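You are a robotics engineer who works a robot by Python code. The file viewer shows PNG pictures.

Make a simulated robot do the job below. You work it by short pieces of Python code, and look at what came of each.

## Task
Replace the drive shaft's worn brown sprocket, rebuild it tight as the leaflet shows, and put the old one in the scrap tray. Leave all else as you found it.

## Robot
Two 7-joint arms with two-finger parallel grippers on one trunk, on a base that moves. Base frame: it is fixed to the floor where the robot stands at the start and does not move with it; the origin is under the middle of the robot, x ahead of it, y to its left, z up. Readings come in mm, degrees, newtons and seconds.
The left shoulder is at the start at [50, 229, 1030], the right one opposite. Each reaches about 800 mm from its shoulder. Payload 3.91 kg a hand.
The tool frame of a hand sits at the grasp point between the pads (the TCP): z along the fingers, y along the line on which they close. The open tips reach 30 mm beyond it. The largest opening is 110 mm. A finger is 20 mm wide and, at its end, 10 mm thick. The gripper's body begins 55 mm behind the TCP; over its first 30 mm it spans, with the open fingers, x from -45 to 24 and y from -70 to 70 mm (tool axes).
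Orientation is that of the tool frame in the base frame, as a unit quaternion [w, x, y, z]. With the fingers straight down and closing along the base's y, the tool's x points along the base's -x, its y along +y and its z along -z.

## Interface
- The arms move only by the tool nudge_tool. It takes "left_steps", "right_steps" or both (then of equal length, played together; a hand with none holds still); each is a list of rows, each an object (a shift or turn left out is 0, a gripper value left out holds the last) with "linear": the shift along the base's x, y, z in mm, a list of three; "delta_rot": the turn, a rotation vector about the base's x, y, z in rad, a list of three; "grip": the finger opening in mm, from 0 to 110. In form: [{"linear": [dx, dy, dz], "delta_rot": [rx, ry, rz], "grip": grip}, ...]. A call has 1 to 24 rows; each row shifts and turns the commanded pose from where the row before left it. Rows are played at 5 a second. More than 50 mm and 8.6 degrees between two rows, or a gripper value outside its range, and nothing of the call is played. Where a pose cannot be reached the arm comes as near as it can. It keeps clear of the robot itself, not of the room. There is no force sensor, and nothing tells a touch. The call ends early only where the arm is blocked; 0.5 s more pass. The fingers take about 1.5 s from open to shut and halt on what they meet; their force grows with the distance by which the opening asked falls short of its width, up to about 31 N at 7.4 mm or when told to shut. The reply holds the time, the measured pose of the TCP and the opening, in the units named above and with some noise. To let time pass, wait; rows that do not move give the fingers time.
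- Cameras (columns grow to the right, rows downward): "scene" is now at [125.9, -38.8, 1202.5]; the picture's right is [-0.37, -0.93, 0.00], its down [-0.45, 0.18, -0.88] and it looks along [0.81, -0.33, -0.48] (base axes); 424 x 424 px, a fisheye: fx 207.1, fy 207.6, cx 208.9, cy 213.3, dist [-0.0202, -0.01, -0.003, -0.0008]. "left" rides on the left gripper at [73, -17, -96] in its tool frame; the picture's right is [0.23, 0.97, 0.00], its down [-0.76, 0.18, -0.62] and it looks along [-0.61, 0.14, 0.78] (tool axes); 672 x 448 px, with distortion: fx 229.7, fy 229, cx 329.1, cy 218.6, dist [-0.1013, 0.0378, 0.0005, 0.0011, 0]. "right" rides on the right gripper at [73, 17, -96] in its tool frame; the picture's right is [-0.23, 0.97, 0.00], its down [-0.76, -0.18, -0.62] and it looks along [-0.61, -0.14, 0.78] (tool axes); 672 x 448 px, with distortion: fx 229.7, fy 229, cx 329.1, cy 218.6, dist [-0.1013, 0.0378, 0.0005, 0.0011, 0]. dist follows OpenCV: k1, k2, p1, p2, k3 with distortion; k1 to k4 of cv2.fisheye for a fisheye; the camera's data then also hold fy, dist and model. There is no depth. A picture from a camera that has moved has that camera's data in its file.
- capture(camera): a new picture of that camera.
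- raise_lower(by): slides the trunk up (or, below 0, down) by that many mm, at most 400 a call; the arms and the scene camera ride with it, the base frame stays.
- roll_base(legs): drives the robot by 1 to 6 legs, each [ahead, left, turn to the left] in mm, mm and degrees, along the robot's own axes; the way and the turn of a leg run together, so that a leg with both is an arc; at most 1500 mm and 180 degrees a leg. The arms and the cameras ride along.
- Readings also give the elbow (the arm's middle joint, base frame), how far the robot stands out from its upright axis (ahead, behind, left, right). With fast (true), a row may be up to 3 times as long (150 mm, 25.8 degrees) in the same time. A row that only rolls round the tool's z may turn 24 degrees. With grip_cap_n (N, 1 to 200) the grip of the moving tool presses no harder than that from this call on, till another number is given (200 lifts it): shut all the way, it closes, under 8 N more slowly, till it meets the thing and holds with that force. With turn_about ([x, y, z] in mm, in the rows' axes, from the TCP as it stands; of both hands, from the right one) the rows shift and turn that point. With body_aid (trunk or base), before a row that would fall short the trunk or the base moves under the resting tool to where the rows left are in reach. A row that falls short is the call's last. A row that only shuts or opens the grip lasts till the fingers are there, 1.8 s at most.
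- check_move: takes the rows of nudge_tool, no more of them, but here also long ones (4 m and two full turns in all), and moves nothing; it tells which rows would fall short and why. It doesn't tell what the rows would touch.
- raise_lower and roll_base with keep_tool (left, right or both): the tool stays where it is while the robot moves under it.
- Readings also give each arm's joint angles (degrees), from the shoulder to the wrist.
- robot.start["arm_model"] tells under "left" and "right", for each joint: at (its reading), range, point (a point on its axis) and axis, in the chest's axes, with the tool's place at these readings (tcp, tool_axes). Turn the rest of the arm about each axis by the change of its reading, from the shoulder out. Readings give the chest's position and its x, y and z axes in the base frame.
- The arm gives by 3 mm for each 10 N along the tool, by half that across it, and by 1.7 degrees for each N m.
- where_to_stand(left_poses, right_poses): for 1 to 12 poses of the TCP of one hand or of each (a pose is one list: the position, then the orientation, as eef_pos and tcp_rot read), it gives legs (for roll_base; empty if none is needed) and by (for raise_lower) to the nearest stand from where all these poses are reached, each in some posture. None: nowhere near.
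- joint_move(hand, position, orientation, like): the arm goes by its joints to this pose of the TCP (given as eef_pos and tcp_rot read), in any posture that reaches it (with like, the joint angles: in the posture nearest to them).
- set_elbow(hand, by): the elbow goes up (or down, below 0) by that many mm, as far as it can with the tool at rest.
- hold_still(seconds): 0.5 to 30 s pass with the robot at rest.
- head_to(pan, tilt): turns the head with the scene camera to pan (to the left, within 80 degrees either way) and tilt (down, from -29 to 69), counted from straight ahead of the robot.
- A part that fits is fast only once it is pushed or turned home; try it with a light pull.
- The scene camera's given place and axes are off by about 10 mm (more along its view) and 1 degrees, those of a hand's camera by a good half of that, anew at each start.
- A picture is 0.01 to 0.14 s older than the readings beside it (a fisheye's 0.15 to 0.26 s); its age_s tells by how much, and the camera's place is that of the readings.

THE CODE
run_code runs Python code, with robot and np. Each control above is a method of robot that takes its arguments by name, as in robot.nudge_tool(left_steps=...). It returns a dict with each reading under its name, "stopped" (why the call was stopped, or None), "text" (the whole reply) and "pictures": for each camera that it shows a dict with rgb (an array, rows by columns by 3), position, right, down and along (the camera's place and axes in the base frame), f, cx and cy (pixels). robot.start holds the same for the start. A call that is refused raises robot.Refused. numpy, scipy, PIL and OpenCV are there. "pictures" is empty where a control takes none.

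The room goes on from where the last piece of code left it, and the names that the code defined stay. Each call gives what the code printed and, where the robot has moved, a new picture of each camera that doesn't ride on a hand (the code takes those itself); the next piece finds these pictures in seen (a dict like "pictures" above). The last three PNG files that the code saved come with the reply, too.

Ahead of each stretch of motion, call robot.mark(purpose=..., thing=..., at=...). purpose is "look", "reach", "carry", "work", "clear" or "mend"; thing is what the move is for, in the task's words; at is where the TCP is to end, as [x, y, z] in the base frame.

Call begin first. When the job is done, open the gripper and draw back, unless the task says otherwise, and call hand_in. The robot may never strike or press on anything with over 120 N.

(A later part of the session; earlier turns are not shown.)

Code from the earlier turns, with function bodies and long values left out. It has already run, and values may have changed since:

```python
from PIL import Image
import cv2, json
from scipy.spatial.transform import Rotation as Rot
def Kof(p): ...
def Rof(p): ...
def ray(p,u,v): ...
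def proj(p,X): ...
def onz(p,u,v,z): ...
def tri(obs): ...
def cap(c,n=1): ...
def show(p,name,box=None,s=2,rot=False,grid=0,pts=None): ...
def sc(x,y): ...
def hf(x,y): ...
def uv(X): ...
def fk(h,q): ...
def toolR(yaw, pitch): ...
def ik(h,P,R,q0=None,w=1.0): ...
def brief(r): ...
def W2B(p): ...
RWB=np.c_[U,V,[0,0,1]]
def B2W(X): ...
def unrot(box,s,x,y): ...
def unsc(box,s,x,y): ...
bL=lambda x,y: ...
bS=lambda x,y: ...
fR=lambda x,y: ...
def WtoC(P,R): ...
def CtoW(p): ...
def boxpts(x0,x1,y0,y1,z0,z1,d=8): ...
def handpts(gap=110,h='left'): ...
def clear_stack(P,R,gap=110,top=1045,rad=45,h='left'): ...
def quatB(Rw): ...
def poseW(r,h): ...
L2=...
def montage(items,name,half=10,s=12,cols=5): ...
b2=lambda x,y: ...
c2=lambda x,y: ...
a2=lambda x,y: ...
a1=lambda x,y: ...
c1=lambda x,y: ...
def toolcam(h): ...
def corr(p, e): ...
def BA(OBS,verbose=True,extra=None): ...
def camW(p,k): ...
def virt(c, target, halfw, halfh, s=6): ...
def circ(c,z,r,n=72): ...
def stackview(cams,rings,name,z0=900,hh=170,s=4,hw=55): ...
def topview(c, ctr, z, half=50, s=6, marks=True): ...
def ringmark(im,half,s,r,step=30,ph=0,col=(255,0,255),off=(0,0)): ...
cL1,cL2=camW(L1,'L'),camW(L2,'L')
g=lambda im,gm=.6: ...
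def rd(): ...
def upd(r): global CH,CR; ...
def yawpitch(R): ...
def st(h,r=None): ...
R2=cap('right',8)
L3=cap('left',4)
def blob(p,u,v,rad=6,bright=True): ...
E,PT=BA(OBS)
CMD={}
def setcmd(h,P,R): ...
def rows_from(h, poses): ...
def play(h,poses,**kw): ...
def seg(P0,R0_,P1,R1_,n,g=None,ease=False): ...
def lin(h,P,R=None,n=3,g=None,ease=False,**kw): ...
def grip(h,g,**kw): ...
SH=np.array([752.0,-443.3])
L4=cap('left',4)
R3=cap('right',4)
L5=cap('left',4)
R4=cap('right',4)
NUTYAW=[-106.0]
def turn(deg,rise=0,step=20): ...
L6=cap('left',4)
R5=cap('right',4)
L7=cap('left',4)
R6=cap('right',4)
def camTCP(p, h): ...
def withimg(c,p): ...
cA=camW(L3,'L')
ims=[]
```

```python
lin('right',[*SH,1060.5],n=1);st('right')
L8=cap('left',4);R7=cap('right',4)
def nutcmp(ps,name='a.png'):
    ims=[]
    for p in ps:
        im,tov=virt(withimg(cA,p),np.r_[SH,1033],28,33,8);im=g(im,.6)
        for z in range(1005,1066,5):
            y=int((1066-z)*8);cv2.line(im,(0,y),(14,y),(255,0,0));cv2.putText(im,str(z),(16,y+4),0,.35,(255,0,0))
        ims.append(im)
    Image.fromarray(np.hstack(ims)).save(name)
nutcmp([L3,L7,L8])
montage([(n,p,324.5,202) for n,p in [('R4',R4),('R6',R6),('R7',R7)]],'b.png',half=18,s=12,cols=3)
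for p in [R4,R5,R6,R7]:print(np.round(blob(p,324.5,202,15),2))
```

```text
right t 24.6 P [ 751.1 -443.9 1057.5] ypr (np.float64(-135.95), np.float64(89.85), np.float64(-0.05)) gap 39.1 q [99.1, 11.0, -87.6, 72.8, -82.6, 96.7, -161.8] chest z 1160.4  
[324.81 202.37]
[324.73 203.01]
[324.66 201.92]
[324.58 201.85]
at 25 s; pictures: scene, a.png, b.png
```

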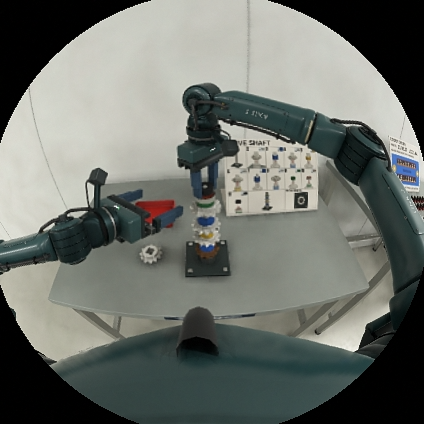

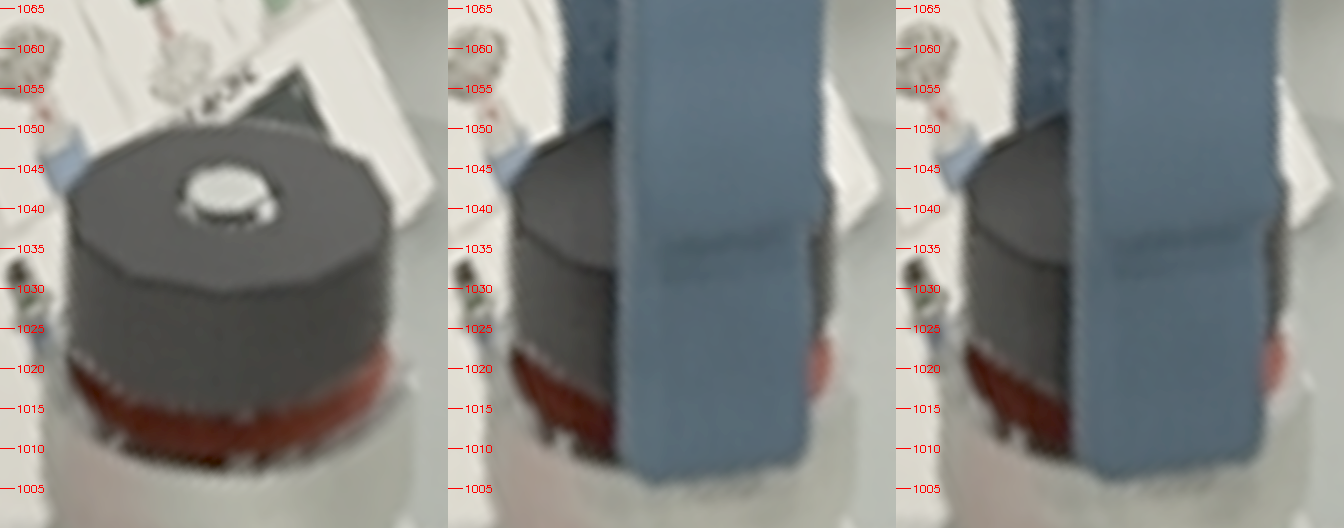

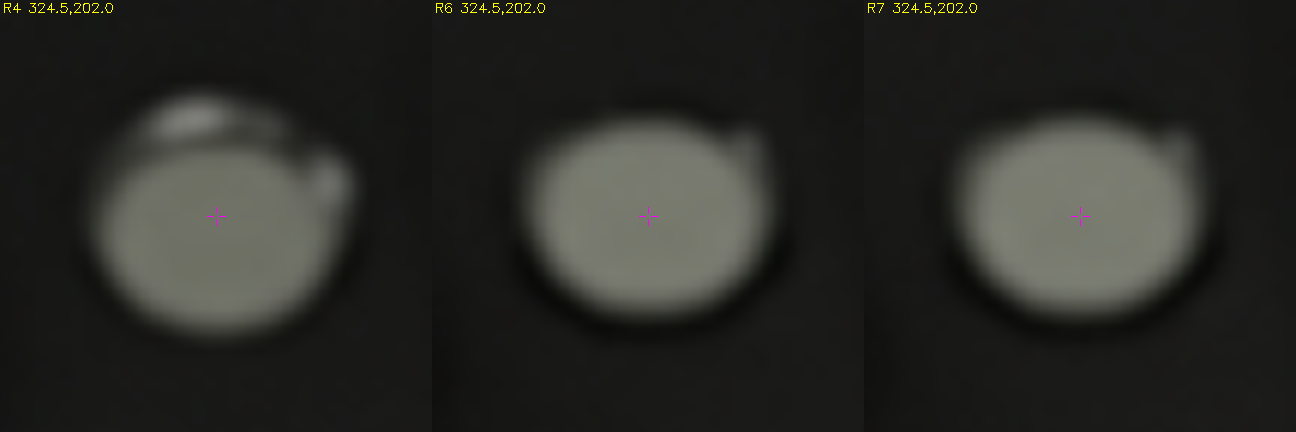

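```python
TOTAL=[330]
def restroke(zg,deg=330,rise=4.0):
    P0,R0_=CMD['right']
    poses=[(np.r_[SH,zg],R0_,52),(np.r_[SH,zg],R0_,None)]
    n=14
    for i in range(1,n+1): poses.append((np.r_[SH,zg],Rot.from_euler('z',-deg*i/n,degrees=True).as_matrix()@R0_,None))
    play('right',poses);NUTYAW[0]-=deg
    grip('right',0);st('right')
    turn(deg,rise,step=22);TOTAL[0]+=deg
restroke(1057.0)
L9=cap('left',4);R8=cap('right',4)
nutcmp([L3,L8,L9])
montage([(n,p,324.5,202) for n,p in [('R4',R4),('R7',R7),('R8',R8)]],'b.png',half=18,s=12,cols=3)
```

```text
right t 28.8 P [ 750.4 -443.3 1056.5] ypr (np.float64(-106.02), np.float64(90.08), np.float64(0.09)) gap 39.6 q [114.1, 8.6, -110.9, 72.6, -61.9, 82.1, 163.5] chest z 1159.3  
cmd yaw 224.0 lag -0.05 dP [-1.8 -0.4 -3.5]
right t 32.3 P [ 750.2 -443.7 1057.5] ypr (np.float64(-135.95), np.float64(89.95), np.float64(0.15)) gap 37.8 q [99.2, 11.0, -87.2, 72.6, -82.6, 97.1, -161.9] chest z 1159.2
at 32 s; pictures: scene, a.png, b.png
```

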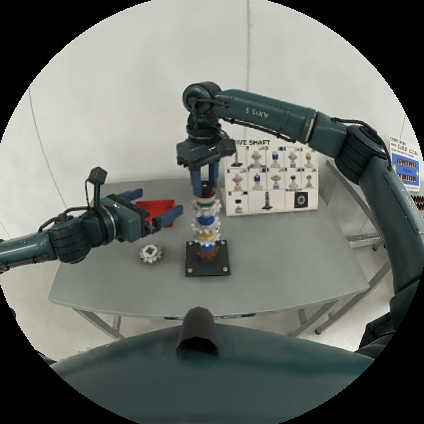

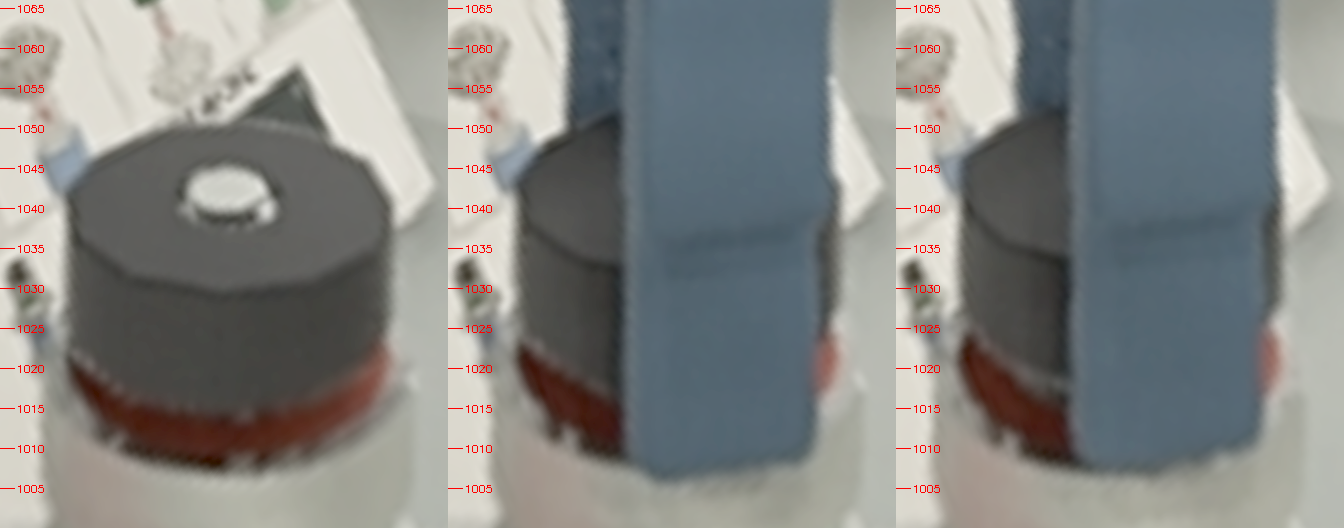

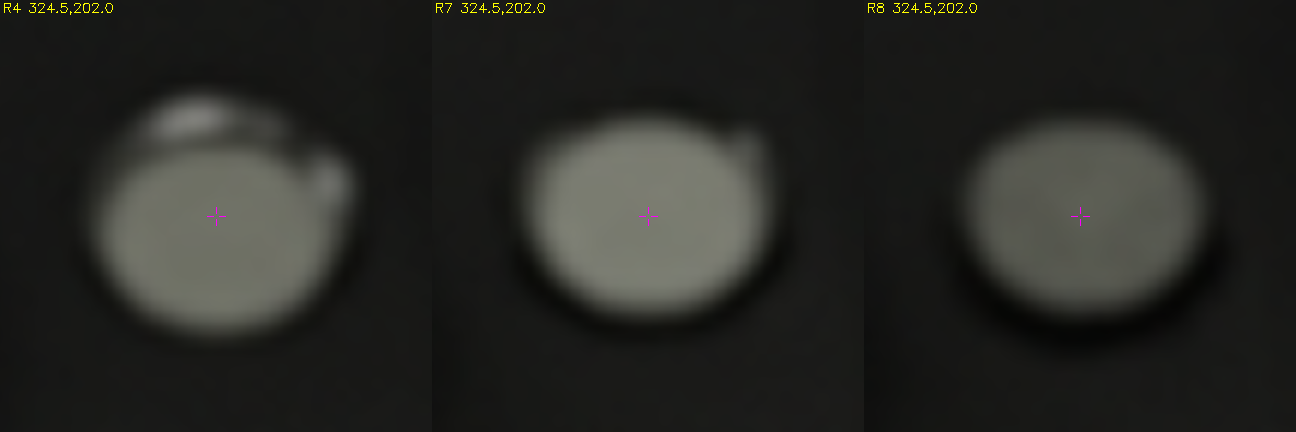

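```python
restroke(1058.4)
L10=cap('left',4);R9=cap('right',4)
nutcmp([L3,L9,L10])
montage([(n,p,324.5,202) for n,p in [('R4',R4),('R8',R8),('R9',R9)]],'b.png',half=18,s=12,cols=3)
```

```text
right t 36.7 P [ 751.6 -442.7 1058. ] ypr (np.float64(-105.86), np.float64(90.08), np.float64(0.09)) gap 40.6 q [113.5, 8.8, -109.9, 72.6, -62.7, 82.7, 163.5] chest z 1160.2  
cmd yaw 224.0 lag -0.05 dP [-0.4  0.4 -2.4]
right t 40.2 P [ 751.6 -442.9 1060. ] ypr (np.float64(-135.95), np.float64(89.9), np.float64(0.05)) gap 40.2 q [99.0, 10.9, -86.8, 72.5, -82.9, 97.4, -161.9] chest z 1160.2
at 40 s; pictures: scene, a.png, b.png
```

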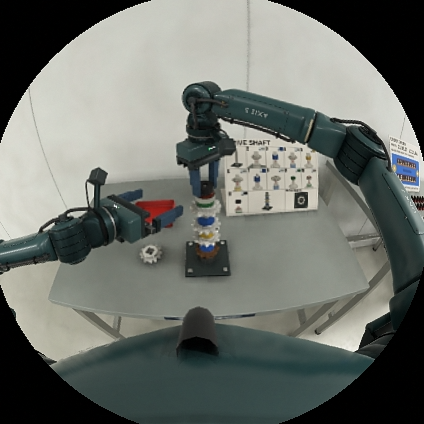

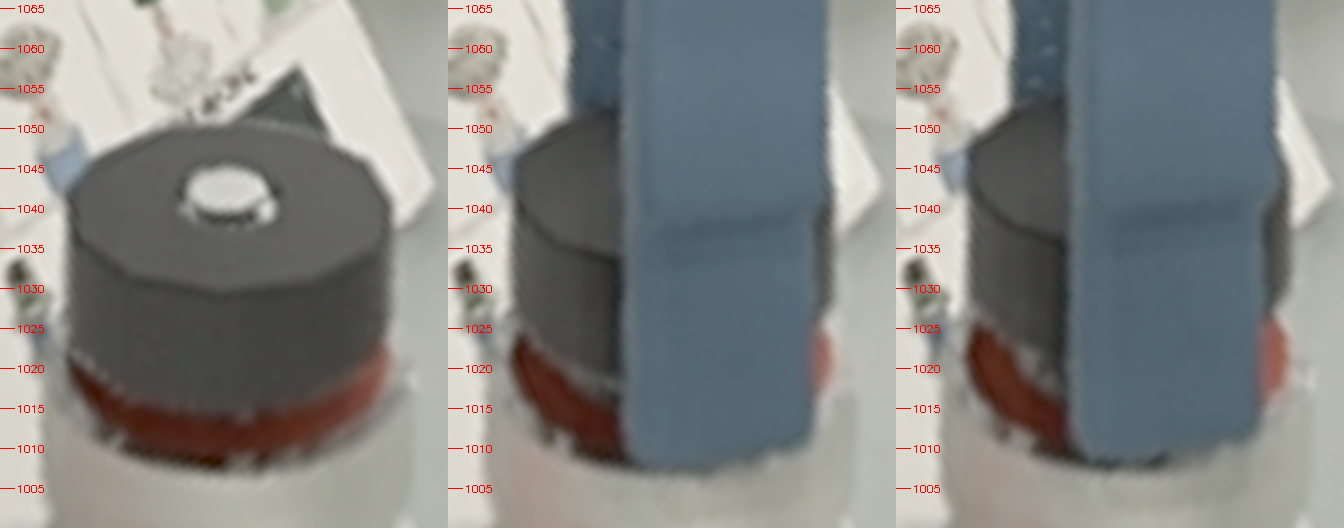

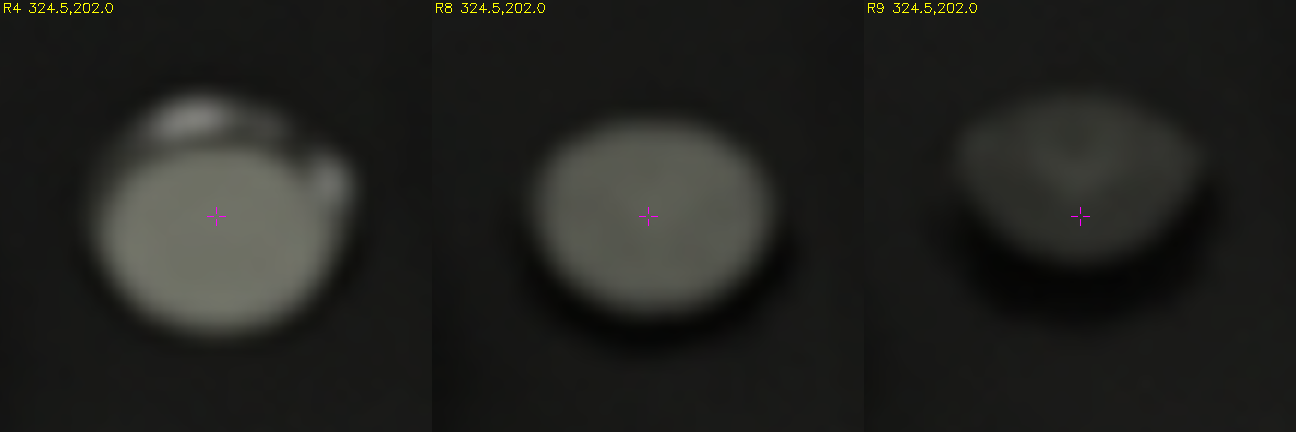

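```python
def prof(p,x,z0=1000,z1=1060):
    im,_=virt(withimg(cA,p),np.r_[SH,(z0+z1)/2],28,(z1-z0)/2,8);c=int((28+x)*8)
    return im[:,c-4:c+4].astype(float).mean(1)
ims=[]
for p in [L3,L7,L8,L9,L10]:
    im,_=virt(withimg(cA,p),np.r_[SH,1030],28,28,16);im=g(im[:,60:340],.5)
    for z in range(1004,1058,2):
        y=int((1058-z)*16);cv2.line(im,(0,y),(14,y),(255,0,0));cv2.putText(im,str(z),(16,y+4),0,.35,(255,0,0))
    ims.append(im)
Image.fromarray(np.hstack(ims)).save('a.png')
ims=[]
for p in [R4,R7,R8,R9]:
    ims.append(g(cv2.resize(p['rgb'][125:240,290:360],None,fx=5,fy=5,interpolation=cv2.INTER_CUBIC),.5))
Image.fromarray(np.hstack(ims)).save('b.png')
for p in [R4,R6,R7,R8,R9]:
    P,R=camTCP(p,'right');print(P.round(2),yawpitch(R))
```

```text
[ 752.5  -442.39 1054.88] (np.float64(-106.1), np.float64(90.16), np.float64(0.05))
[ 750.95 -443.66 1056.58] (np.float64(-135.9), np.float64(90.0), np.float64(0.05))
[ 750.96 -443.64 1056.64] (np.float64(-135.89), np.float64(89.88), np.float64(0.02))
[ 751.88 -443.77 1057.83] (np.float64(-135.93), np.float64(89.94), np.float64(-0.0))
[ 753.03 -443.2  1060.12] (np.float64(-135.86), np.float64(89.93), np.float64(-0.01))
at 40 s; pictures: a.png, b.png
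```

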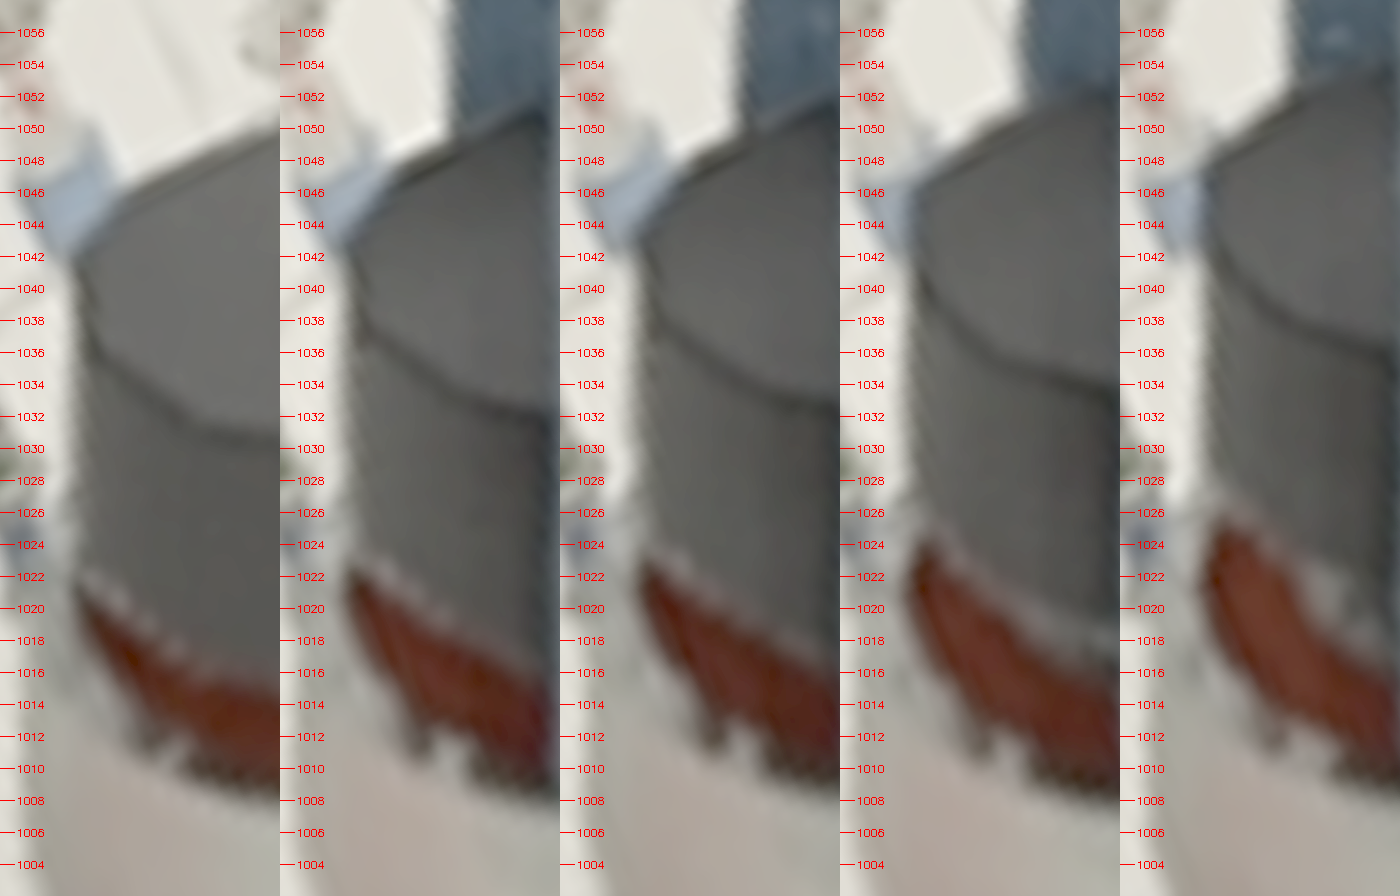

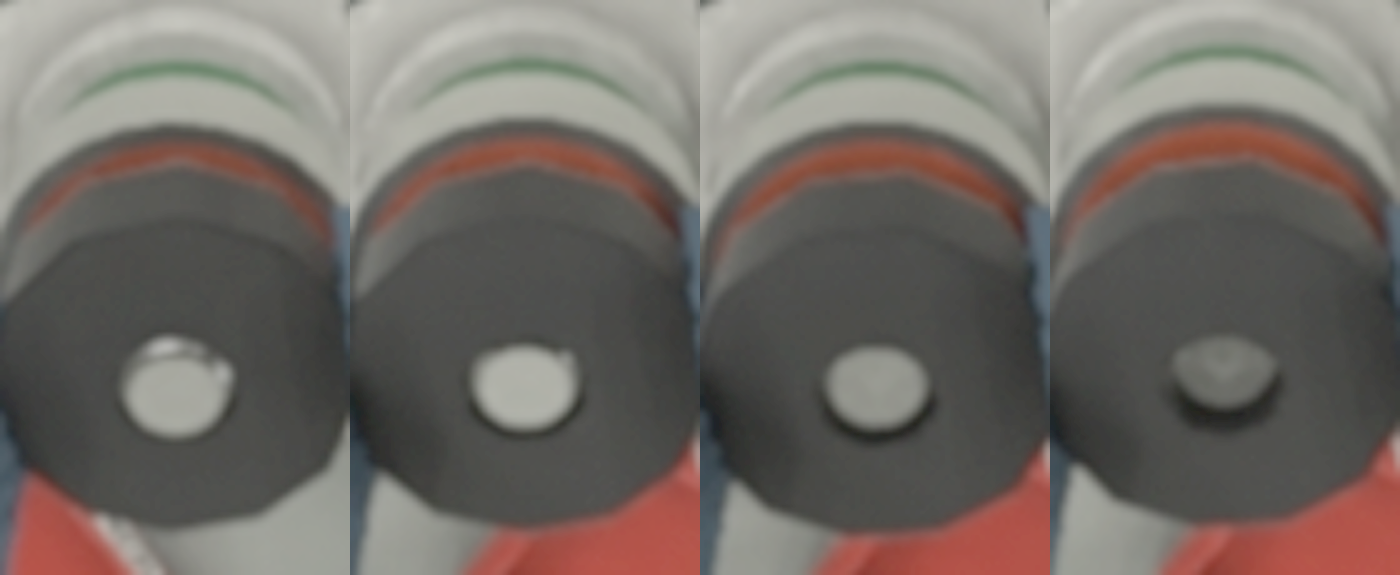

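```python
def nutcmp2(ps,name='a.png'):
    ims=[]
    for p in ps:
        im,_=virt(withimg(cA,p),np.r_[SH,1037],28,33,12);im=g(im[:,40:380],.5)
        for z in range(1006,1070,2):
            y=int((1070-z)*12);cv2.line(im,(0,y),(14,y),(255,0,0));cv2.putText(im,str(z),(16,y+4),0,.35,(255,0,0))
        ims.append(im)
    Image.fromarray(np.hstack(ims)).save(name)
restroke(1060.5,rise=5)
L11=cap('left',4);R10=cap('right',4)
nutcmp2([L3,L10,L11])
```

```text
right t 45.0 P [ 752.2 -444.2 1062.4] ypr (np.float64(-106.02), np.float64(89.83), np.float64(0.15)) gap 40.7 q [113.9, 8.5, -110.0, 72.0, -62.2, 83.3, 163.4] chest z 1159.1  
cmd yaw 224.0 lag -0.3 dP [-0.   0.6  1.6]
right t 48.5 P [ 752.  -442.7 1067.1] ypr (np.float64(-135.7), np.float64(90.1), np.float64(-0.05)) gap 40.7 q [99.8, 10.9, -86.7, 72.2, -82.4, 97.7, -162.4] chest z 1159.5
at 48 s; pictures: scene, a.png
```

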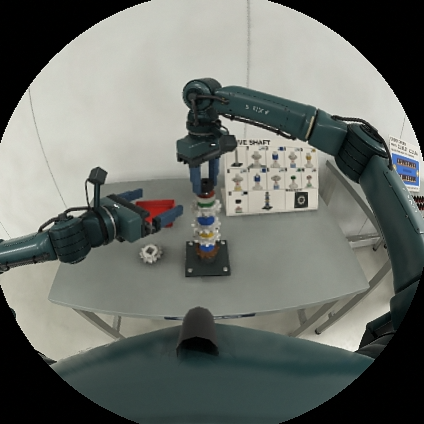

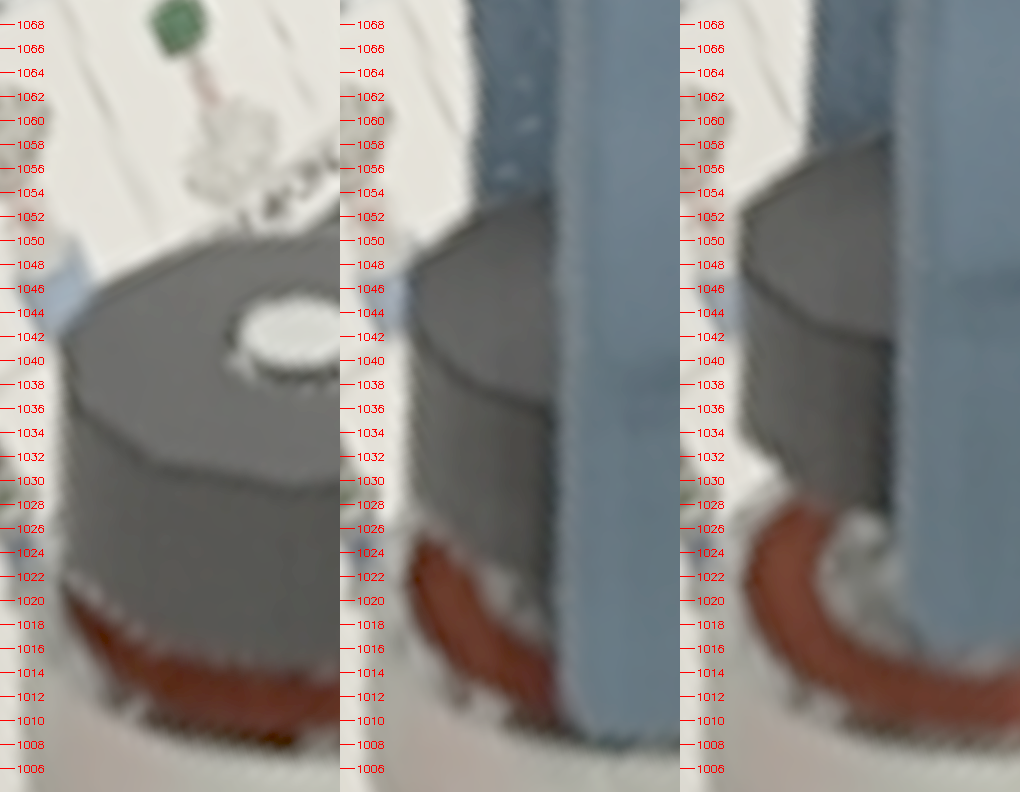

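```python
def camAt(h,P,R):
    c=corr(toolcam(h),E[h[0].upper()]);q=dict(c);q['position']=np.array(P)+R@c['position']
    for k in ['right','down','along']: q[k]=R@c[k]
    return q
NUTFREE=(CMD['right'][0].copy(),CMD['right'][1].copy())
mask=np.ones((448,672),np.uint8)
cv2.fillPoly(mask,[np.array([[0,448],[0,420],[70,380],[135,292],[530,240],[575,262],[615,330],[672,420],[672,448]])],0)
cv2.fillPoly(mask,[np.array([[215,300],[245,210],[275,175],[300,152],[350,152],[385,160],[400,190],[432,265]])],0)
dist=cv2.distanceTransform(np.pad(mask,1),cv2.DIST_L2,3)[1:-1,1:-1]
axis=np.array([[*SH,z] for z in range(790,1081,29)])
res=[]
for u in [640,680,720,760]:
 for v in [-600,-640]:
  for z in [1040,1080]:
   for yw in [-150,-135,-120,-105,-90]:
    for pt in [90,100,110,120,130]:
     P=np.array([u,v,z]);R=toolR(yw,pt);c=camAt('right',P,R)
     if ((axis-c['position'])@c['along']).min()<80: continue
     m=proj(c,axis).round().astype(int)
     if (m<0).any() or (m[:,0]>671).any() or (m[:,1]>447).any(): continue
     res.append((dist[m[:,1],m[:,0]].min(),u,v,z,yw,pt))
res.sort(reverse=True)
for x in res[:14]:
    q,e,m,el=ik('right',*WtoC(x[1:4],toolR(*x[4:])),np.array(rd()['right_joint angles']),w=.3);print(x,q.round(),round(e,1),round(m))
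```

```text
(np.float32(22.92), 680, -640, 1080, -150, 130) [  94.   71.  -80.  130. -100.   65. -147.] 0.0 14
(np.float32(21.965), 760, -640, 1080, -120, 130) [ 102.   60.  -92.  115.  -90.   55. -172.] 80.6 0
(np.float32(21.965), 720, -640, 1080, -135, 130) [  87.   67.  -74.  118.  -90.   63. -172.] 7.2 0
(np.float32(21.965), 680, -600, 1080, -150, 130) [  98.   64.  -85.  131. -104.   66. -138.] 0.0 13
(np.float32(20.055), 640, -640, 1080, -150, 130) [  92.   76.  -75.  138. -100.   67. -144.] 0.0 6
(np.float32(19.710901), 760, -640, 1080, -150, 110) [ 103.   51.  -90.  100.  -87.   80. -160.] 0.0 12
(np.float32(18.145), 760, -640, 1080, -150, 120) [ 100.   56.  -87.  107.  -92.   71. -158.] 0.0 14
(np.float32(17.3866), 760, -640, 1040, -150, 100) [ 102.   46.  -94.   94.  -85.   84. -162.] 0.0 10
(np.float32(16.1086), 720, -600, 1080, -135, 130) [  91.   61.  -79.  118.  -92.   62. -167.] 0.0 5
(np.float32(13.2436), 760, -600, 1080, -120, 130) [  98.   56.  -88.  113.  -90.   57. -172.] 61.6 0
(np.float32(12.8644), 760, -640, 1080, -150, 90) [ 109.   38.  -99.   84.  -75.   95. -165.] 0.0 7
(np.float32(12.3237), 760, -640, 1080, -150, 100) [ 107.   45.  -94.   92.  -81.   88. -163.] 0.0 9
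(np.float32(12.3237), 760, -640, 1040, -150, 110) [  99.   52.  -91.  102.  -90.   76. -159.] 0.0 13
(np.float32(9.55), 720, -600, 1080, -150, 120) [ 102.   55.  -88.  116.  -95.   72. -146.] 0.0 26
at 48 s; pictures: none, as the robot has not moved
```

```python
def smooth(h,way,vmax=45,wmax=8.0,g=None,start=None):
    """way: list of (P,R,blend radius); returns rows along a rounded path with speed limit per waypoint (4th item)."""
    P0,R0_=start or CMD[h]
    Ps=[np.array(P0,float)]+[np.array(w[0],float) for w in way];Rs=[R0_]+[w[1] for w in way]
    rad=[0]+[w[2] for w in way];sp=[None]+[w[3] if len(w)>3 else vmax for w in way]
    # dense path with quadratic corners; param t = waypoint index
    L=[np.linalg.norm(Ps[i+1]-Ps[i]) for i in range(len(Ps)-1)]
    def pos(t):
        i=min(int(t),len(L)-1);return Ps[i]+(Ps[i+1]-Ps[i])*(t-i)
    T=np.linspace(0,len(L),400*len(L)+1);X=np.array([pos(t) for t in T])
    for k in range(1,len(L)):
        if rad[k]<=0 or L[k-1]<1e-6 or L[k]<1e-6: continue
        a=min(rad[k]/L[k-1],.5);b=min(rad[k]/L[k],.5);A,B=pos(k-a),pos(k+b)
        m=(T>=k-a)&(T<=k+b);t=T[m];s=np.where(t<k,.5*(t-(k-a))/a,.5+.5*(t-k)/b)[:,None]
        X[m]=(1-s)**2*A+2*s*(1-s)*Ps[k]+s**2*B
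    def rot(t):
        i=min(int(t),len(L)-1);return Rot.from_rotvec(Rot.from_matrix(Rs[i+1]@Rs[i].T).as_rotvec()*(t-i)).as_matrix()@Rs[i]
    ang=[np.degrees(Rot.from_matrix(Rs[i+1]@Rs[i].T).magnitude()) for i in range(len(L))]
    idx=np.minimum(T[:-1].astype(int),len(L)-1);ds=np.linalg.norm(np.diff(X,axis=0),axis=1)
    S=np.r_[0,np.cumsum(ds)];v=np.array([sp[i+1] for i in idx],float);acc=22.
    # accelerate and slow down gently (mm per row)
    v[0]=min(v[0],12);v[-1]=min(v[-1],6)
    for i in range(1,len(v)): v[i]=min(v[i],np.sqrt(v[i-1]**2+2*acc*ds[i]))
    for i in range(len(v)-2,-1,-1): v[i]=min(v[i],np.sqrt(v[i+1]**2+2*acc*ds[i]))
    dt=np.maximum(ds/v,np.array(ang)[idx]*np.diff(T)/wmax);tt=np.r_[0,np.cumsum(dt)]
    n=int(np.ceil(tt[-1]-1e-6));out=[]
    for j in range(1,n+1):
        t=np.interp(tt[-1]*j/n,tt,T);out.append([np.array([np.interp(t,T,X[:,k]) for k in range(3)]),rot(t),g(t) if callable(g) else g])
    return [tuple(o) for o in out]
PARK=(np.array([760,-640,1080.]),toolR(-150,110))
R_=CMD['right'][1]
ps=smooth('right',[([*SH,1098],R_,14,20),(*PARK,0)]);print(len(ps))
print(robot.check_move(right_steps=rows_from('right',ps))['text'])
robot.mark(purpose='carry',thing='nut',at=W2B(PARK[0]).tolist())
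play('right',ps);st('right')
L12=cap('left',8);R11=cap('right',8)
stackview([withimg(cA,L12),camW(R11,'R')],[],'a.png',z0=1010,hh=50,s=8,hw=45)
show(R11,'b.png',None,2)
```

```text
7
every row is in reach
right t 50.3 P [ 761.6 -640.4 1082.5] ypr (np.float64(-150.09), np.float64(109.97), np.float64(-0.33)) gap 40.7 q [98.4, 50.2, -82.7, 99.2, -89.4, 83.9, -160.3] chest z 1160.7
at 50 s; pictures: scene, a.png, b.png
```

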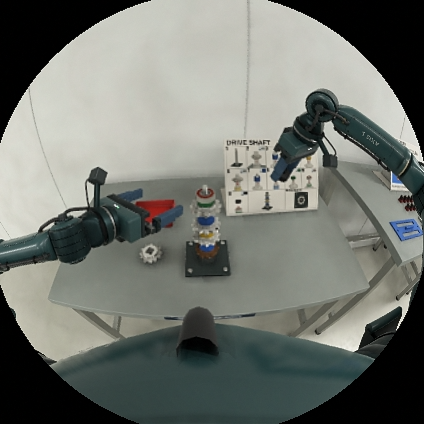

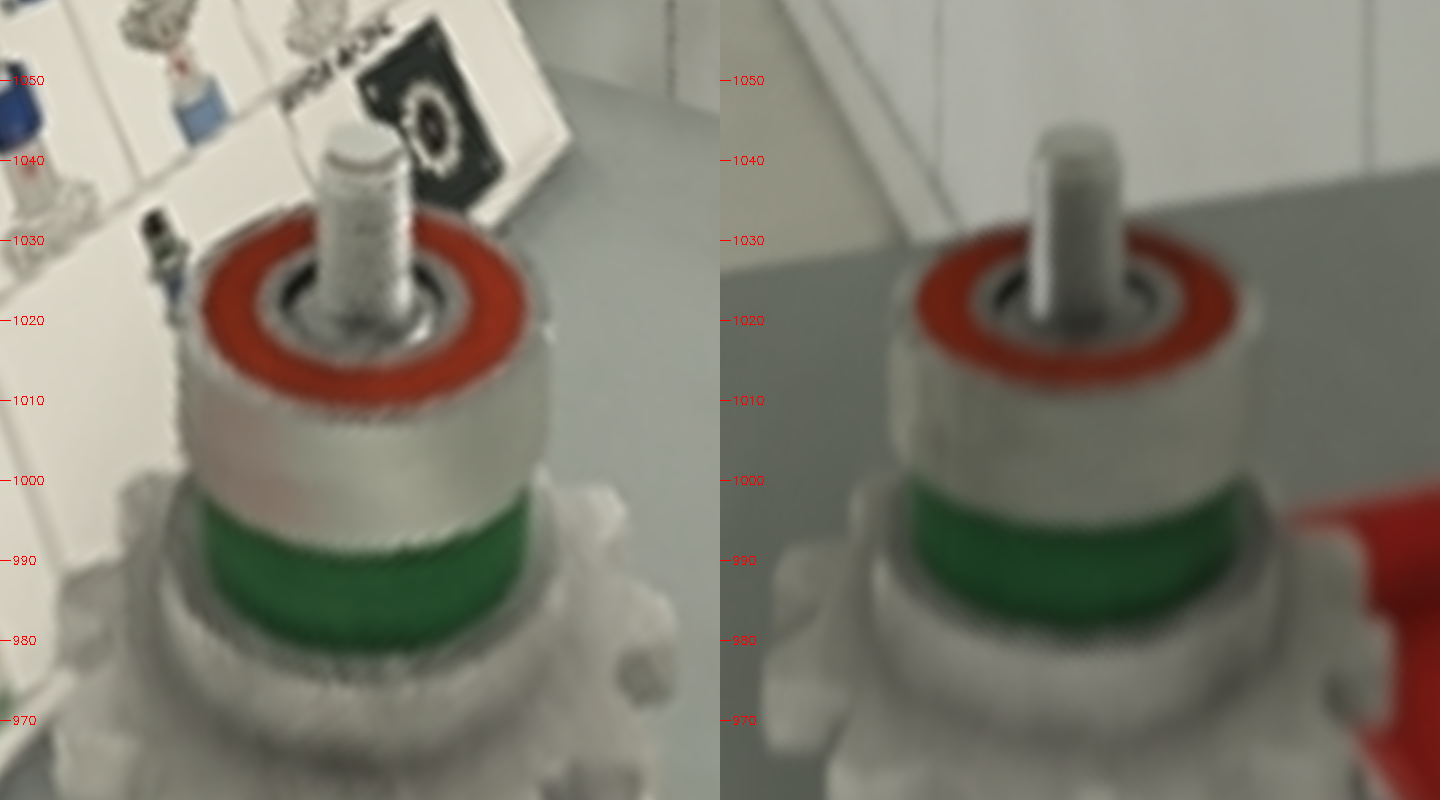

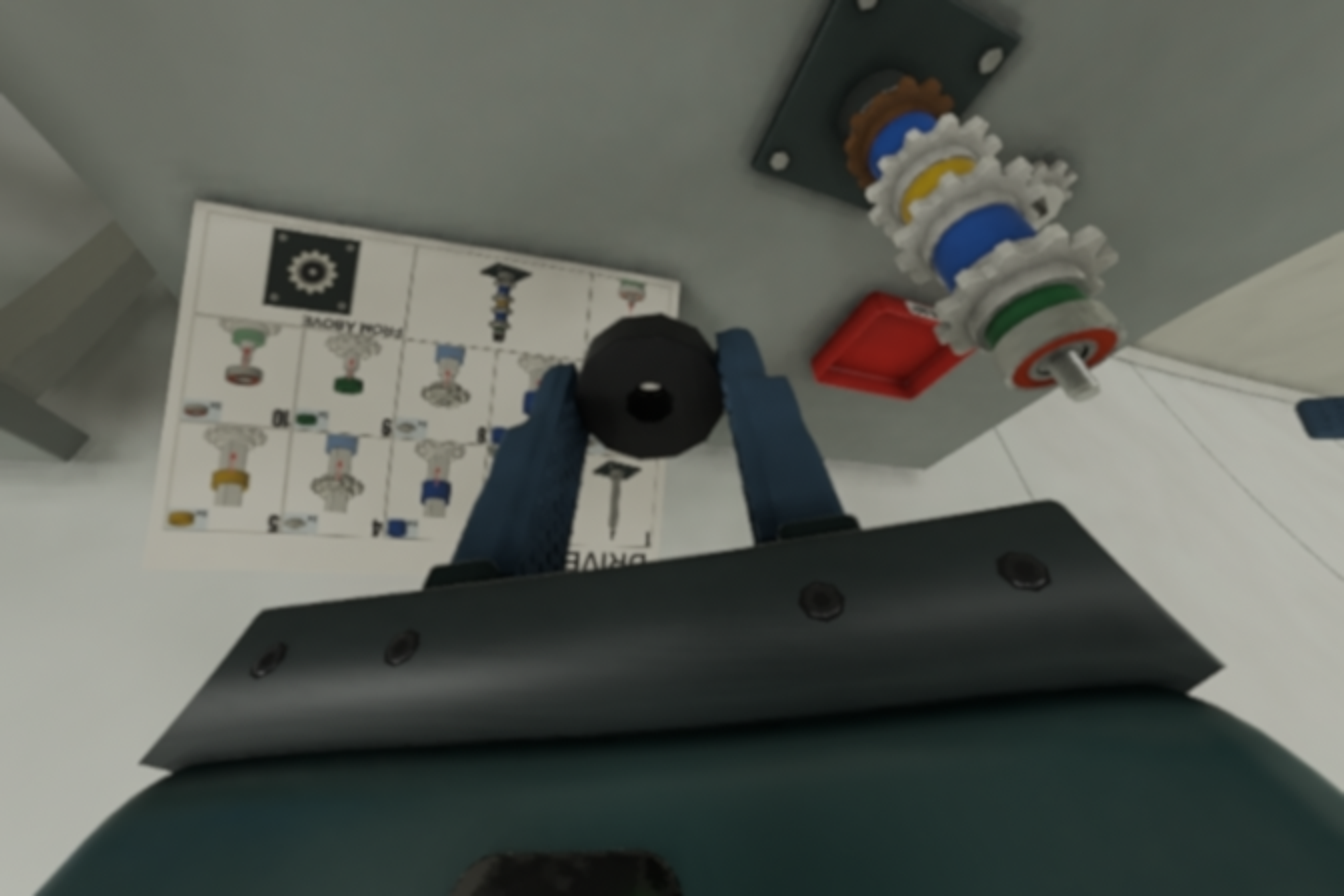

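```python
ZT=760.0;YAW=-16.0;PIT=30.0
# name: bottom on shaft, height, radius, corner height, corner beyond centre, opening, spot
PARTS={
'bearing':dict(zb=1008.3,h=15,r=23.3,hc=2.5,d=6,op=66,spot=(830,-95)),
'green':dict(zb=994.3,h=14,r=20.5,hc=2.5,d=6,op=62,spot=(825,20)),
'S4':dict(zb=966.1,h=28,r=39,hc=3.5,d=9,op=96,spot=(740,40)),
'blue2':dict(zb=934,h=32,r=23,hc=5,d=9,op=66,spot=(755,-95)),
'S3':dict(zb=905.8,h=28,r=39,hc=3.5,d=9,op=96,spot=(640,40)),
'yellow':dict(zb=885.7,h=20,r=23,hc=3.5,d=7,op=66,spot=(660,-95)),
'S2':dict(zb=857.7,h=28,r=39,hc=3.5,d=9,op=96,spot=(630,-305)),
'blue1':dict(zb=825.7,h=32,r=23,hc=5,d=9,op=66,spot=(625,-190)),
'old':dict(zb=797.7,h=28,r=37,hc=3.5,d=9,op=96,spot=(962,-246))}
def gpose(p,xy,zb,yaw=YAW,pit=PIT):
    R=toolR(yaw,pit);a=np.array([np.cos(np.radians(yaw)),np.sin(np.radians(yaw)),0])
    return np.r_[xy[0],xy[1],zb+p['hc']]+p['d']*a-R@np.array([-10,0,30.]),R
def clr(P,R,gap,obs):
    X=handpts(gap)@R.T+P;best=(1e9,'')
    for n,(c,r_,z0,z1) in obs.items():
        d=np.hypot(np.maximum(np.hypot(X[:,0]-c[0],X[:,1]-c[1])-r_,0),np.maximum(np.maximum(X[:,2]-z1,z0-X[:,2]),0)).min()
        best=min(best,(round(d,1),n))
    return best
NEW=np.array([771.1,-256.6])
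obs={'new':(NEW,39,ZT,ZT+28),'shaft':(SH,17,ZT,1042)}
qq=np.array([70,30,-80,110,10,-60,-100.])
for n,p in PARTS.items():
    P,R=gpose(p,p['spot'],ZT,yaw=0 if n=='old' else YAW);q,e,m,el=ik('left',*WtoC(P,R),qq)
    P2,R2_=gpose(p,SH,p['zb']);q2,e2,m2,_=ik('left',*WtoC(P2,R2_),qq)
    print(n,clr(P,R,p['op'],obs),q.round(),round(e,1),round(m),'| shaft',clr(P2,R2_,p['op'],obs),q2.round())
    obs[n]=(p['spot'],p['r'],ZT,ZT+p['h'])
del obs['new']
P,R=gpose(PARTS['S2'],NEW,ZT,yaw=-42);print('new',clr(P,R,96,obs),ik('left',*WtoC(P,R),qq)[:3])
# tray
cR2=camW(R2,'R')
for n,o in dict(FL=[(cL1,*fR(552,497)),(cR2,*hf(661,490))],FR=[(cL1,*fR(686,524)),(cR2,*hf(588,378))],BL=[(cL1,*fR(589,427)),(cR2,*hf(577,522)),(cL2,*hf(257,346))],BR=[(cL1,*fR(703,448)),(cR2,*hf(493,433)),(cL2,*hf(446,307))]).items(): print(n,tri(o))
```

```text
bearing (np.float64(78.6), 'new') [ 46.  59. -80.  83. -20. -10. -84.] 0.0 61 | shaft (np.float64(16.0), 'shaft') [ 88.  24. -94. 118.  26. -79. -92.]
green (np.float64(44.3), 'bearing') [ 23.  57. -41.  68. -57.  16. -64.] 0.0 66 | shaft (np.float64(14.0), 'shaft') [ 85.  24. -94. 118.  23. -79. -93.]
S4 (np.float64(61.0), 'green') [ -4.  64. -19.  82. -50.  14. -72.] 0.0 62 | shaft (np.float64(30.8), 'shaft') [ 78.  24. -92. 116.  17. -78. -96.]
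blue2 (np.float64(21.2), 'S4') [ 30.  68. -69.  98. -28. -16. -82.] 0.0 46 | shaft (np.float64(16.0), 'shaft') [ 69.  23. -89. 114.  11. -77. -99.]
S3 (np.float64(40.8), 'S4') [   7.   88.  -64.   96. -106.  -26.    2.] 0.0 48 | shaft (np.float64(21.4), 'shaft') [  62.   23.  -87.  112.    5.  -75. -101.]
yellow (np.float64(18.7), 'S3') [  7.  78. -58. 112. -51. -24. -62.] 0.0 32 | shaft (np.float64(16.0), 'shaft') [  58.   23.  -85.  111.    2.  -74. -103.]
S2 (np.float64(66.9), 'new') [  15.   48.  -72.  122.  -31.  -56. -100.] 0.0 22 | shaft (np.float64(15.5), 'shaft') [  53.   23.  -84.  107.   -3.  -71. -104.]
blue1 (np.float64(25.6), 'S2') [  8.  68. -64. 123. -38. -40. -83.] 0.0 21 | shaft (np.float64(15.5), 'shaft') [  48.   22.  -83.  104.   -7.  -67. -104.]
old (np.float64(24.3), 'new') [ 56.  20. -80.  51.  -1. -31. -99.] 0.0 43 | shaft (np.float64(15.5), 'shaft') [  44.   21.  -82.  100.  -12.  -63. -103.]
new (np.float64(10.0), 'blue1') (array([ 54.061,  53.32 , -93.905,  92.951, -29.06 ,  -4.956, -83.999]), np.float64(0.0016700445471174018), np.float64(51.04867811122489))
FL (array([ 907.897, -153.073,  789.202]), [array([ 0. , -0.5]), array([-0.3,  0.5])])
FR (array([ 890.96 , -335.374,  813.722]), [array([-0.4, -2.9]), array([-1.9,  3. ])])
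BL (array([1033.416, -154.4  ,  789.748]), [array([ 0.5, -0.6]), array([-0.7,  0.7]), array([0.7, 0.1])])
BR (array([1027.071, -324.052,  795.637]), [array([ 0.6, -1.3]), array([-1.3,  0.9]), array([ 0.3, -0.3])])
at 50 s; pictures: none, as the robot has not moved
```

```python
for n,sp,yw in [('bearing',(825,-100),5),('green',(810,10),12),('S4',(730,25),12),('blue2',(745,-100),0),('S3',(635,25),10),('yellow',(660,-105),-3),('S2',(632,-375),-16),('blue1',(625,-275),-16)]:
    PARTS[n]['spot']=sp;PARTS[n]['ty']=yw
PARTS['old']['ty']=0;PARTS['old']['spot']=(968,-240)
obs={'new':(NEW,39,ZT,ZT+28),'shaft':(SH,17,ZT,1042)}
for n,p in PARTS.items():
    P,R=gpose(p,p['spot'],ZT,yaw=p['ty']);q,e,m,el=ik('left',*WtoC(P,R),qq)
    t=robot.check_move(left_steps=rows_from('left',[(np.r_[P[:2],1000],R,None),(P,R,None)]))['text']
    print(n,clr(P,R,p['op'],obs),q.round(),round(e,1),round(m),t)
    obs[n]=(p['spot'],p['r'],ZT,ZT+p['h'])
del obs['new']
P,R=gpose(PARTS['S2'],NEW,ZT,yaw=-42);print('new',clr(P,R,96,obs),robot.check_move(left_steps=rows_from('left',[(np.r_[P[:2],1000],R,None),(P,R,None)]))['text'])
```

```text
bearing (np.float64(42.8), 'new') [ 37.  53. -70.  90. -11. -39. -91.] 0.0 54 every row is in reach
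green (np.float64(42.4), 'bearing') [ 33.  62. -65.  86. -12. -32. -85.] 0.0 58 every row is in reach
S4 (np.float64(38.7), 'green') [ 16.  72. -56.  99. -22. -35. -73.] 0.0 45 every row is in reach
blue2 (np.float64(39.0), 'S4') [ 24.  64. -64. 105. -20. -38. -86.] 0.0 39 every row is in reach
S3 (np.float64(41.9), 'S4') [  4.  84. -61. 111. -42. -43. -50.] 0.0 33 left hand would fall short: row 1 (row 1: joint 4 at its end (1 is at the shoulder); short by 270.0 mm and 35.0 degrees; another posture of the arm reaches the last pose; with body_aid the robot looks for a place from which the rows are in reach)
yellow (np.float64(33.1), 'S3') [  8.  72. -60. 117. -35. -42. -75.] 0.0 27 left hand would fall short: row 1 (row 1: joint 4 at its end (1 is at the shoulder); short by 140.0 mm and 21.0 degrees; another posture of the arm reaches the last pose; with body_aid the robot looks for a place from which the rows are in reach)
S2 (np.float64(82.9), 'new') [  17.   35.  -75.  118.  -31.  -63. -105.] 0.0 26 left hand would fall short: row 1 (row 1: joint 4 at its end (1 is at the shoulder); short by 52.0 mm and 12.0 degrees; another posture of the arm reaches the last pose; with body_aid the robot looks for a place from which the rows are in reach)
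blue1 (np.float64(10.6), 'S2') [ 13.  54. -70. 124. -32. -52. -97.] 0.0 20 left hand would fall short: row 1, 2 (row 1: joint 4 at its end (1 is at the shoulder); short by 74.0 mm and 16.0 degrees; another posture of the arm reaches the last pose; with body_aid the robot looks for a place from which the rows are in reach)
old (np.float64(27.3), 'new') [ 57.  19. -80.  48.   0. -29. -99.] 0.0 42 every row is in reach
new (np.float64(7.8), 'blue2') every row is in reach
at 50 s; pictures: scene
```

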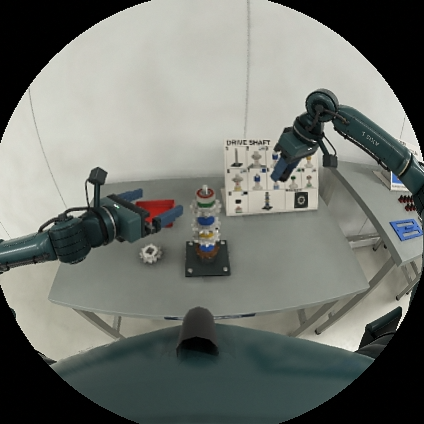

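```python
for n,sp,yw in [('bearing',(895,-70),5),('green',(885,45),12),('S4',(808,48),12),('blue2',(820,-75),2),('S3',(718,48),12),('yellow',(745,-75),0),('S2',(628,48),10),('blue1',(670,-75),-3)]:
    PARTS[n]['spot']=sp;PARTS[n]['ty']=yw
ORDER=['bearing','green','S4','blue2','S3','yellow','S2','blue1','old']
ON=set(ORDER);TABLE={'new':(NEW,39,ZT,ZT+28)}
def obstacles(skip=(),on=None,table=None):
    o={'shaft':(SH,16,ZT,996),'stud':(SH,10,996,1042),'plate':(SH,95,ZT,ZT+15)}
    for n in (ON if on is None else on): p=PARTS[n];o[n]=(SH,p['r'],p['zb'],p['zb']+p['h'])
    o.update(TABLE if table is None else table)
    for i,(u,v) in enumerate([(u,v) for u in (920,970,1020) for v in (-168,-205,-240,-280,-315)]): o['tray%d'%i]=((u,v),20,ZT,ZT+31)
    return {k:v for k,v in o.items() if k not in skip}
def avec(yaw): return np.array([np.cos(np.radians(yaw)),np.sin(np.radians(yaw)),0])
UP=np.array([0,0,1.])
def pathcheck(ps,gap,obs,held=None,start=None,i0=0):
    P0,R0_=start or CMD['left'];out=[];wd=[]
    for P,R,g_ in ps:
        if g_ is not None: gap=g_
        c=min(clr(P,R,gap,obs),clr((P+P0)/2,R,gap,obs));P0=P
        if held is not None:
            p,off=held;b=P+R@off
            for n,(cc,r_,z0,z1) in obs.items():
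                if np.hypot(*(b[:2]-SH))<.7 and n in('shaft','stud','plate'): continue
                d=np.hypot(max(np.hypot(*(b[:2]-cc))-r_-p['r'],0),max(b[2]-z1,z0-b[2]-p['h'],0));c=min(c,(round(d,1),'part-'+n))
        out.append(c);wd.append(np.linalg.norm(P-190*R[:,2]-[295,-201,1160]))
    return min(out[i0:]),round(min(wd)),round(max(wd)),len(ps)
def path_in(n,start,fromtable=True,yaw=YAW):
    p=PARTS[n];G,R=gpose(p,SH,p['zb'],yaw=yaw);Q=G-78*avec(yaw)+22*UP
    way=[(start[0]+48*UP,start[1],30)] if fromtable else []
    if fromtable:
        M=Q+np.array([15,110,0.]);M[2]=min(Q[2],.35*(start[0][2]+48)+.65*Q[2]);way.append((M,toolR(yaw+3,PIT),60))
    way+=[(Q,R,28),(G,R,0,30)]
    return smooth('left',way,g=p['op'],start=start)
def path_out(n,start):
    p=PARTS[n];T,R=gpose(p,SH,1062.);S,Rs=gpose(p,p['spot'],ZT,yaw=p['ty'])
    d=S-T;d[2]=0;d/=np.linalg.norm(d);d=d+np.array([.15,0,0]);Vv=T+95*d
    A=S+52*UP
    way=[(T,R,14,28),(Vv,R,45)]
    if p['spot'][0]<700: way.append((np.array([735,-190,930.]),toolR((YAW+p['ty'])/2,PIT),70))
    way+=[(A,Rs,25),(S,Rs,0,20)]
    return smooth('left',way,start=start)
def heldof(n):
    p=PARTS[n];G,R=gpose(p,SH,p['zb']);return p,R.T@(np.r_[SH,p['zb']]-G)
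on=set(ORDER);tb=dict(TABLE);cur=CMD['left']
for k,n in enumerate(ORDER[:-1]):
    p=PARTS[n];ps=path_in(n,cur,k>0)
    a=pathcheck(ps,p['op'],obstacles((n,),on,tb),start=cur,i0=2);cur=ps[-1][:2];on.discard(n)
    ps=path_out(n,cur);b=pathcheck(ps,2*p['r'],obstacles((),on,tb),heldof(n),start=cur,i0=2);cur=ps[-1][:2]
    tb[n]=(p['spot'],p['r'],ZT,ZT+p['h']);print(n,a,b,clr(*cur,p['op'],obstacles((n,),on,tb)))
P,R=gpose(PARTS['S2'],NEW,ZT,yaw=-42);print('new',clr(P,R,96,obstacles(('new',),(),tb)))
```

```text
bearing ((np.float64(13.2), 'green'), 243, 345, 7) ((np.float64(20.3), 'stud'), 343, 518, 16) (np.float64(32.8), 'tray0')
green ((np.float64(2.7), 'S4'), 252, 506, 15) ((np.float64(13.7), 'stud'), 338, 541, 19) (np.float64(46.3), 'bearing')
S4 ((np.float64(25.7), 'blue2'), 261, 530, 17) ((np.float64(17.6), 'part-green'), 318, 488, 20) (np.float64(42.9), 'green')
blue2 ((np.float64(5.2), 'S3'), 270, 476, 16) ((np.float64(9.5), 'shaft'), 329, 461, 19) (np.float64(37.3), 'S4')
S3 ((np.float64(25.6), 'S2'), 281, 448, 14) ((np.float64(12.0), 'part-S4'), 282, 430, 22) (np.float64(36.0), 'S4')
yellow ((np.float64(3.5), 'S2'), 285, 417, 16) ((np.float64(7.0), 'shaft'), 295, 408, 20) (np.float64(31.6), 'S3')
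S2 ((np.float64(21.5), 'shaft'), 300, 394, 13) ((np.float64(12.0), 'part-S3'), 284, 388, 24) (np.float64(37.8), 'S3')
blue1 ((np.float64(5.0), 'old'), 293, 405, 15) ((np.float64(7.0), 'shaft'), 286, 395, 23) (np.float64(18.0), 'S2')
new (np.float64(33.7), 'plate')
at 50 s; pictures: none, as the robot has not moved
```

```python
def okrows(ps,h='left'):
    t=robot.check_move(**{h+'_steps':rows_from(h,ps[:24])})['text']
    if 'every row' not in t: print(t);return False
    return True
NAMES=dict(bearing='bearing',green='green spacer',S4='top sprocket',blue2='upper blue spacer',S3='third sprocket',yellow='yellow spacer',S2='second sprocket',blue1='lower blue spacer',old='worn brown sprocket',new='new sprocket')
LOG={}
cB=camW(R11,'R')
def rview(ps,z0,name='a.png',hh=45,s=7,hw=48,gam=.75):
    ims=[]
    for p in ps:
        im,tov=virt(withimg(cB,p),np.r_[SH,z0],hw,hh,s);im=g(im,gam)
        for z in range(int(z0-hh)//10*10+10,int(z0+hh),10):
            y=int((z0+hh-z)*s);cv2.line(im,(0,y),(10,y),(255,0,0));cv2.putText(im,str(z),(12,y+4),0,.4,(255,0,0))
        for y in range(0,im.shape[0],16): im[y:y+2,int(hw*s)]=(255,0,255)
        ims.append(im)
    Image.fromarray(np.hstack(ims)).save(name)
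def snap(n,tag,k=4):
    L=cap('left',k);R=cap('right',k);LOG[n,tag]=dict(L=L,R=R,cmd=(CMD['left'][0].copy(),CMD['left'][1].copy()),r=rd());return L,R
def lshow(n,tag,name='b.png',pts=None,box=(215,95,455,285),s=5):
    e=LOG[n,tag];show(e['L'],name,box,s,grid=10,pts=None if pts is None else proj(camAt('left',*e['cmd']),pts))
n='bearing';p=PARTS[n];G,R=gpose(p,SH,p['zb'])
ps=smooth('left',[(G-66*avec(YAW)+16*UP+[0,8,0],R,25),(G,R,0,30)],g=lambda t:p['op'] if t>.8 else 90)
print(pathcheck(ps,110,obstacles((n,))),pathcheck(ps[:-1],110,obstacles(())))
if okrows(ps):
    robot.mark(purpose='reach',thing=NAMES[n],at=W2B(G).tolist())
    play('left',ps);st('left');L,R=snap(n,'pre')
    rview([R11,R],1020);lshow(n,'pre',pts=np.vstack([circ(SH,1023,23.3,24),[[*SH,1042]]]))
```

```text
((np.float64(12.4), 'green'), 245, 345, 6) ((np.float64(8.3), 'bearing'), 245, 330, 5)
left t 51.8 P [ 738.1 -438.9 1036.6] ypr (np.float64(-15.86), np.float64(30.3), np.float64(-0.1)) gap 65.6 q [76.6, 23.3, -82.3, 117.8, 21.9, -83.1, -103.2] chest z 1160.7
at 52 s; pictures: scene, a.png, b.png
```

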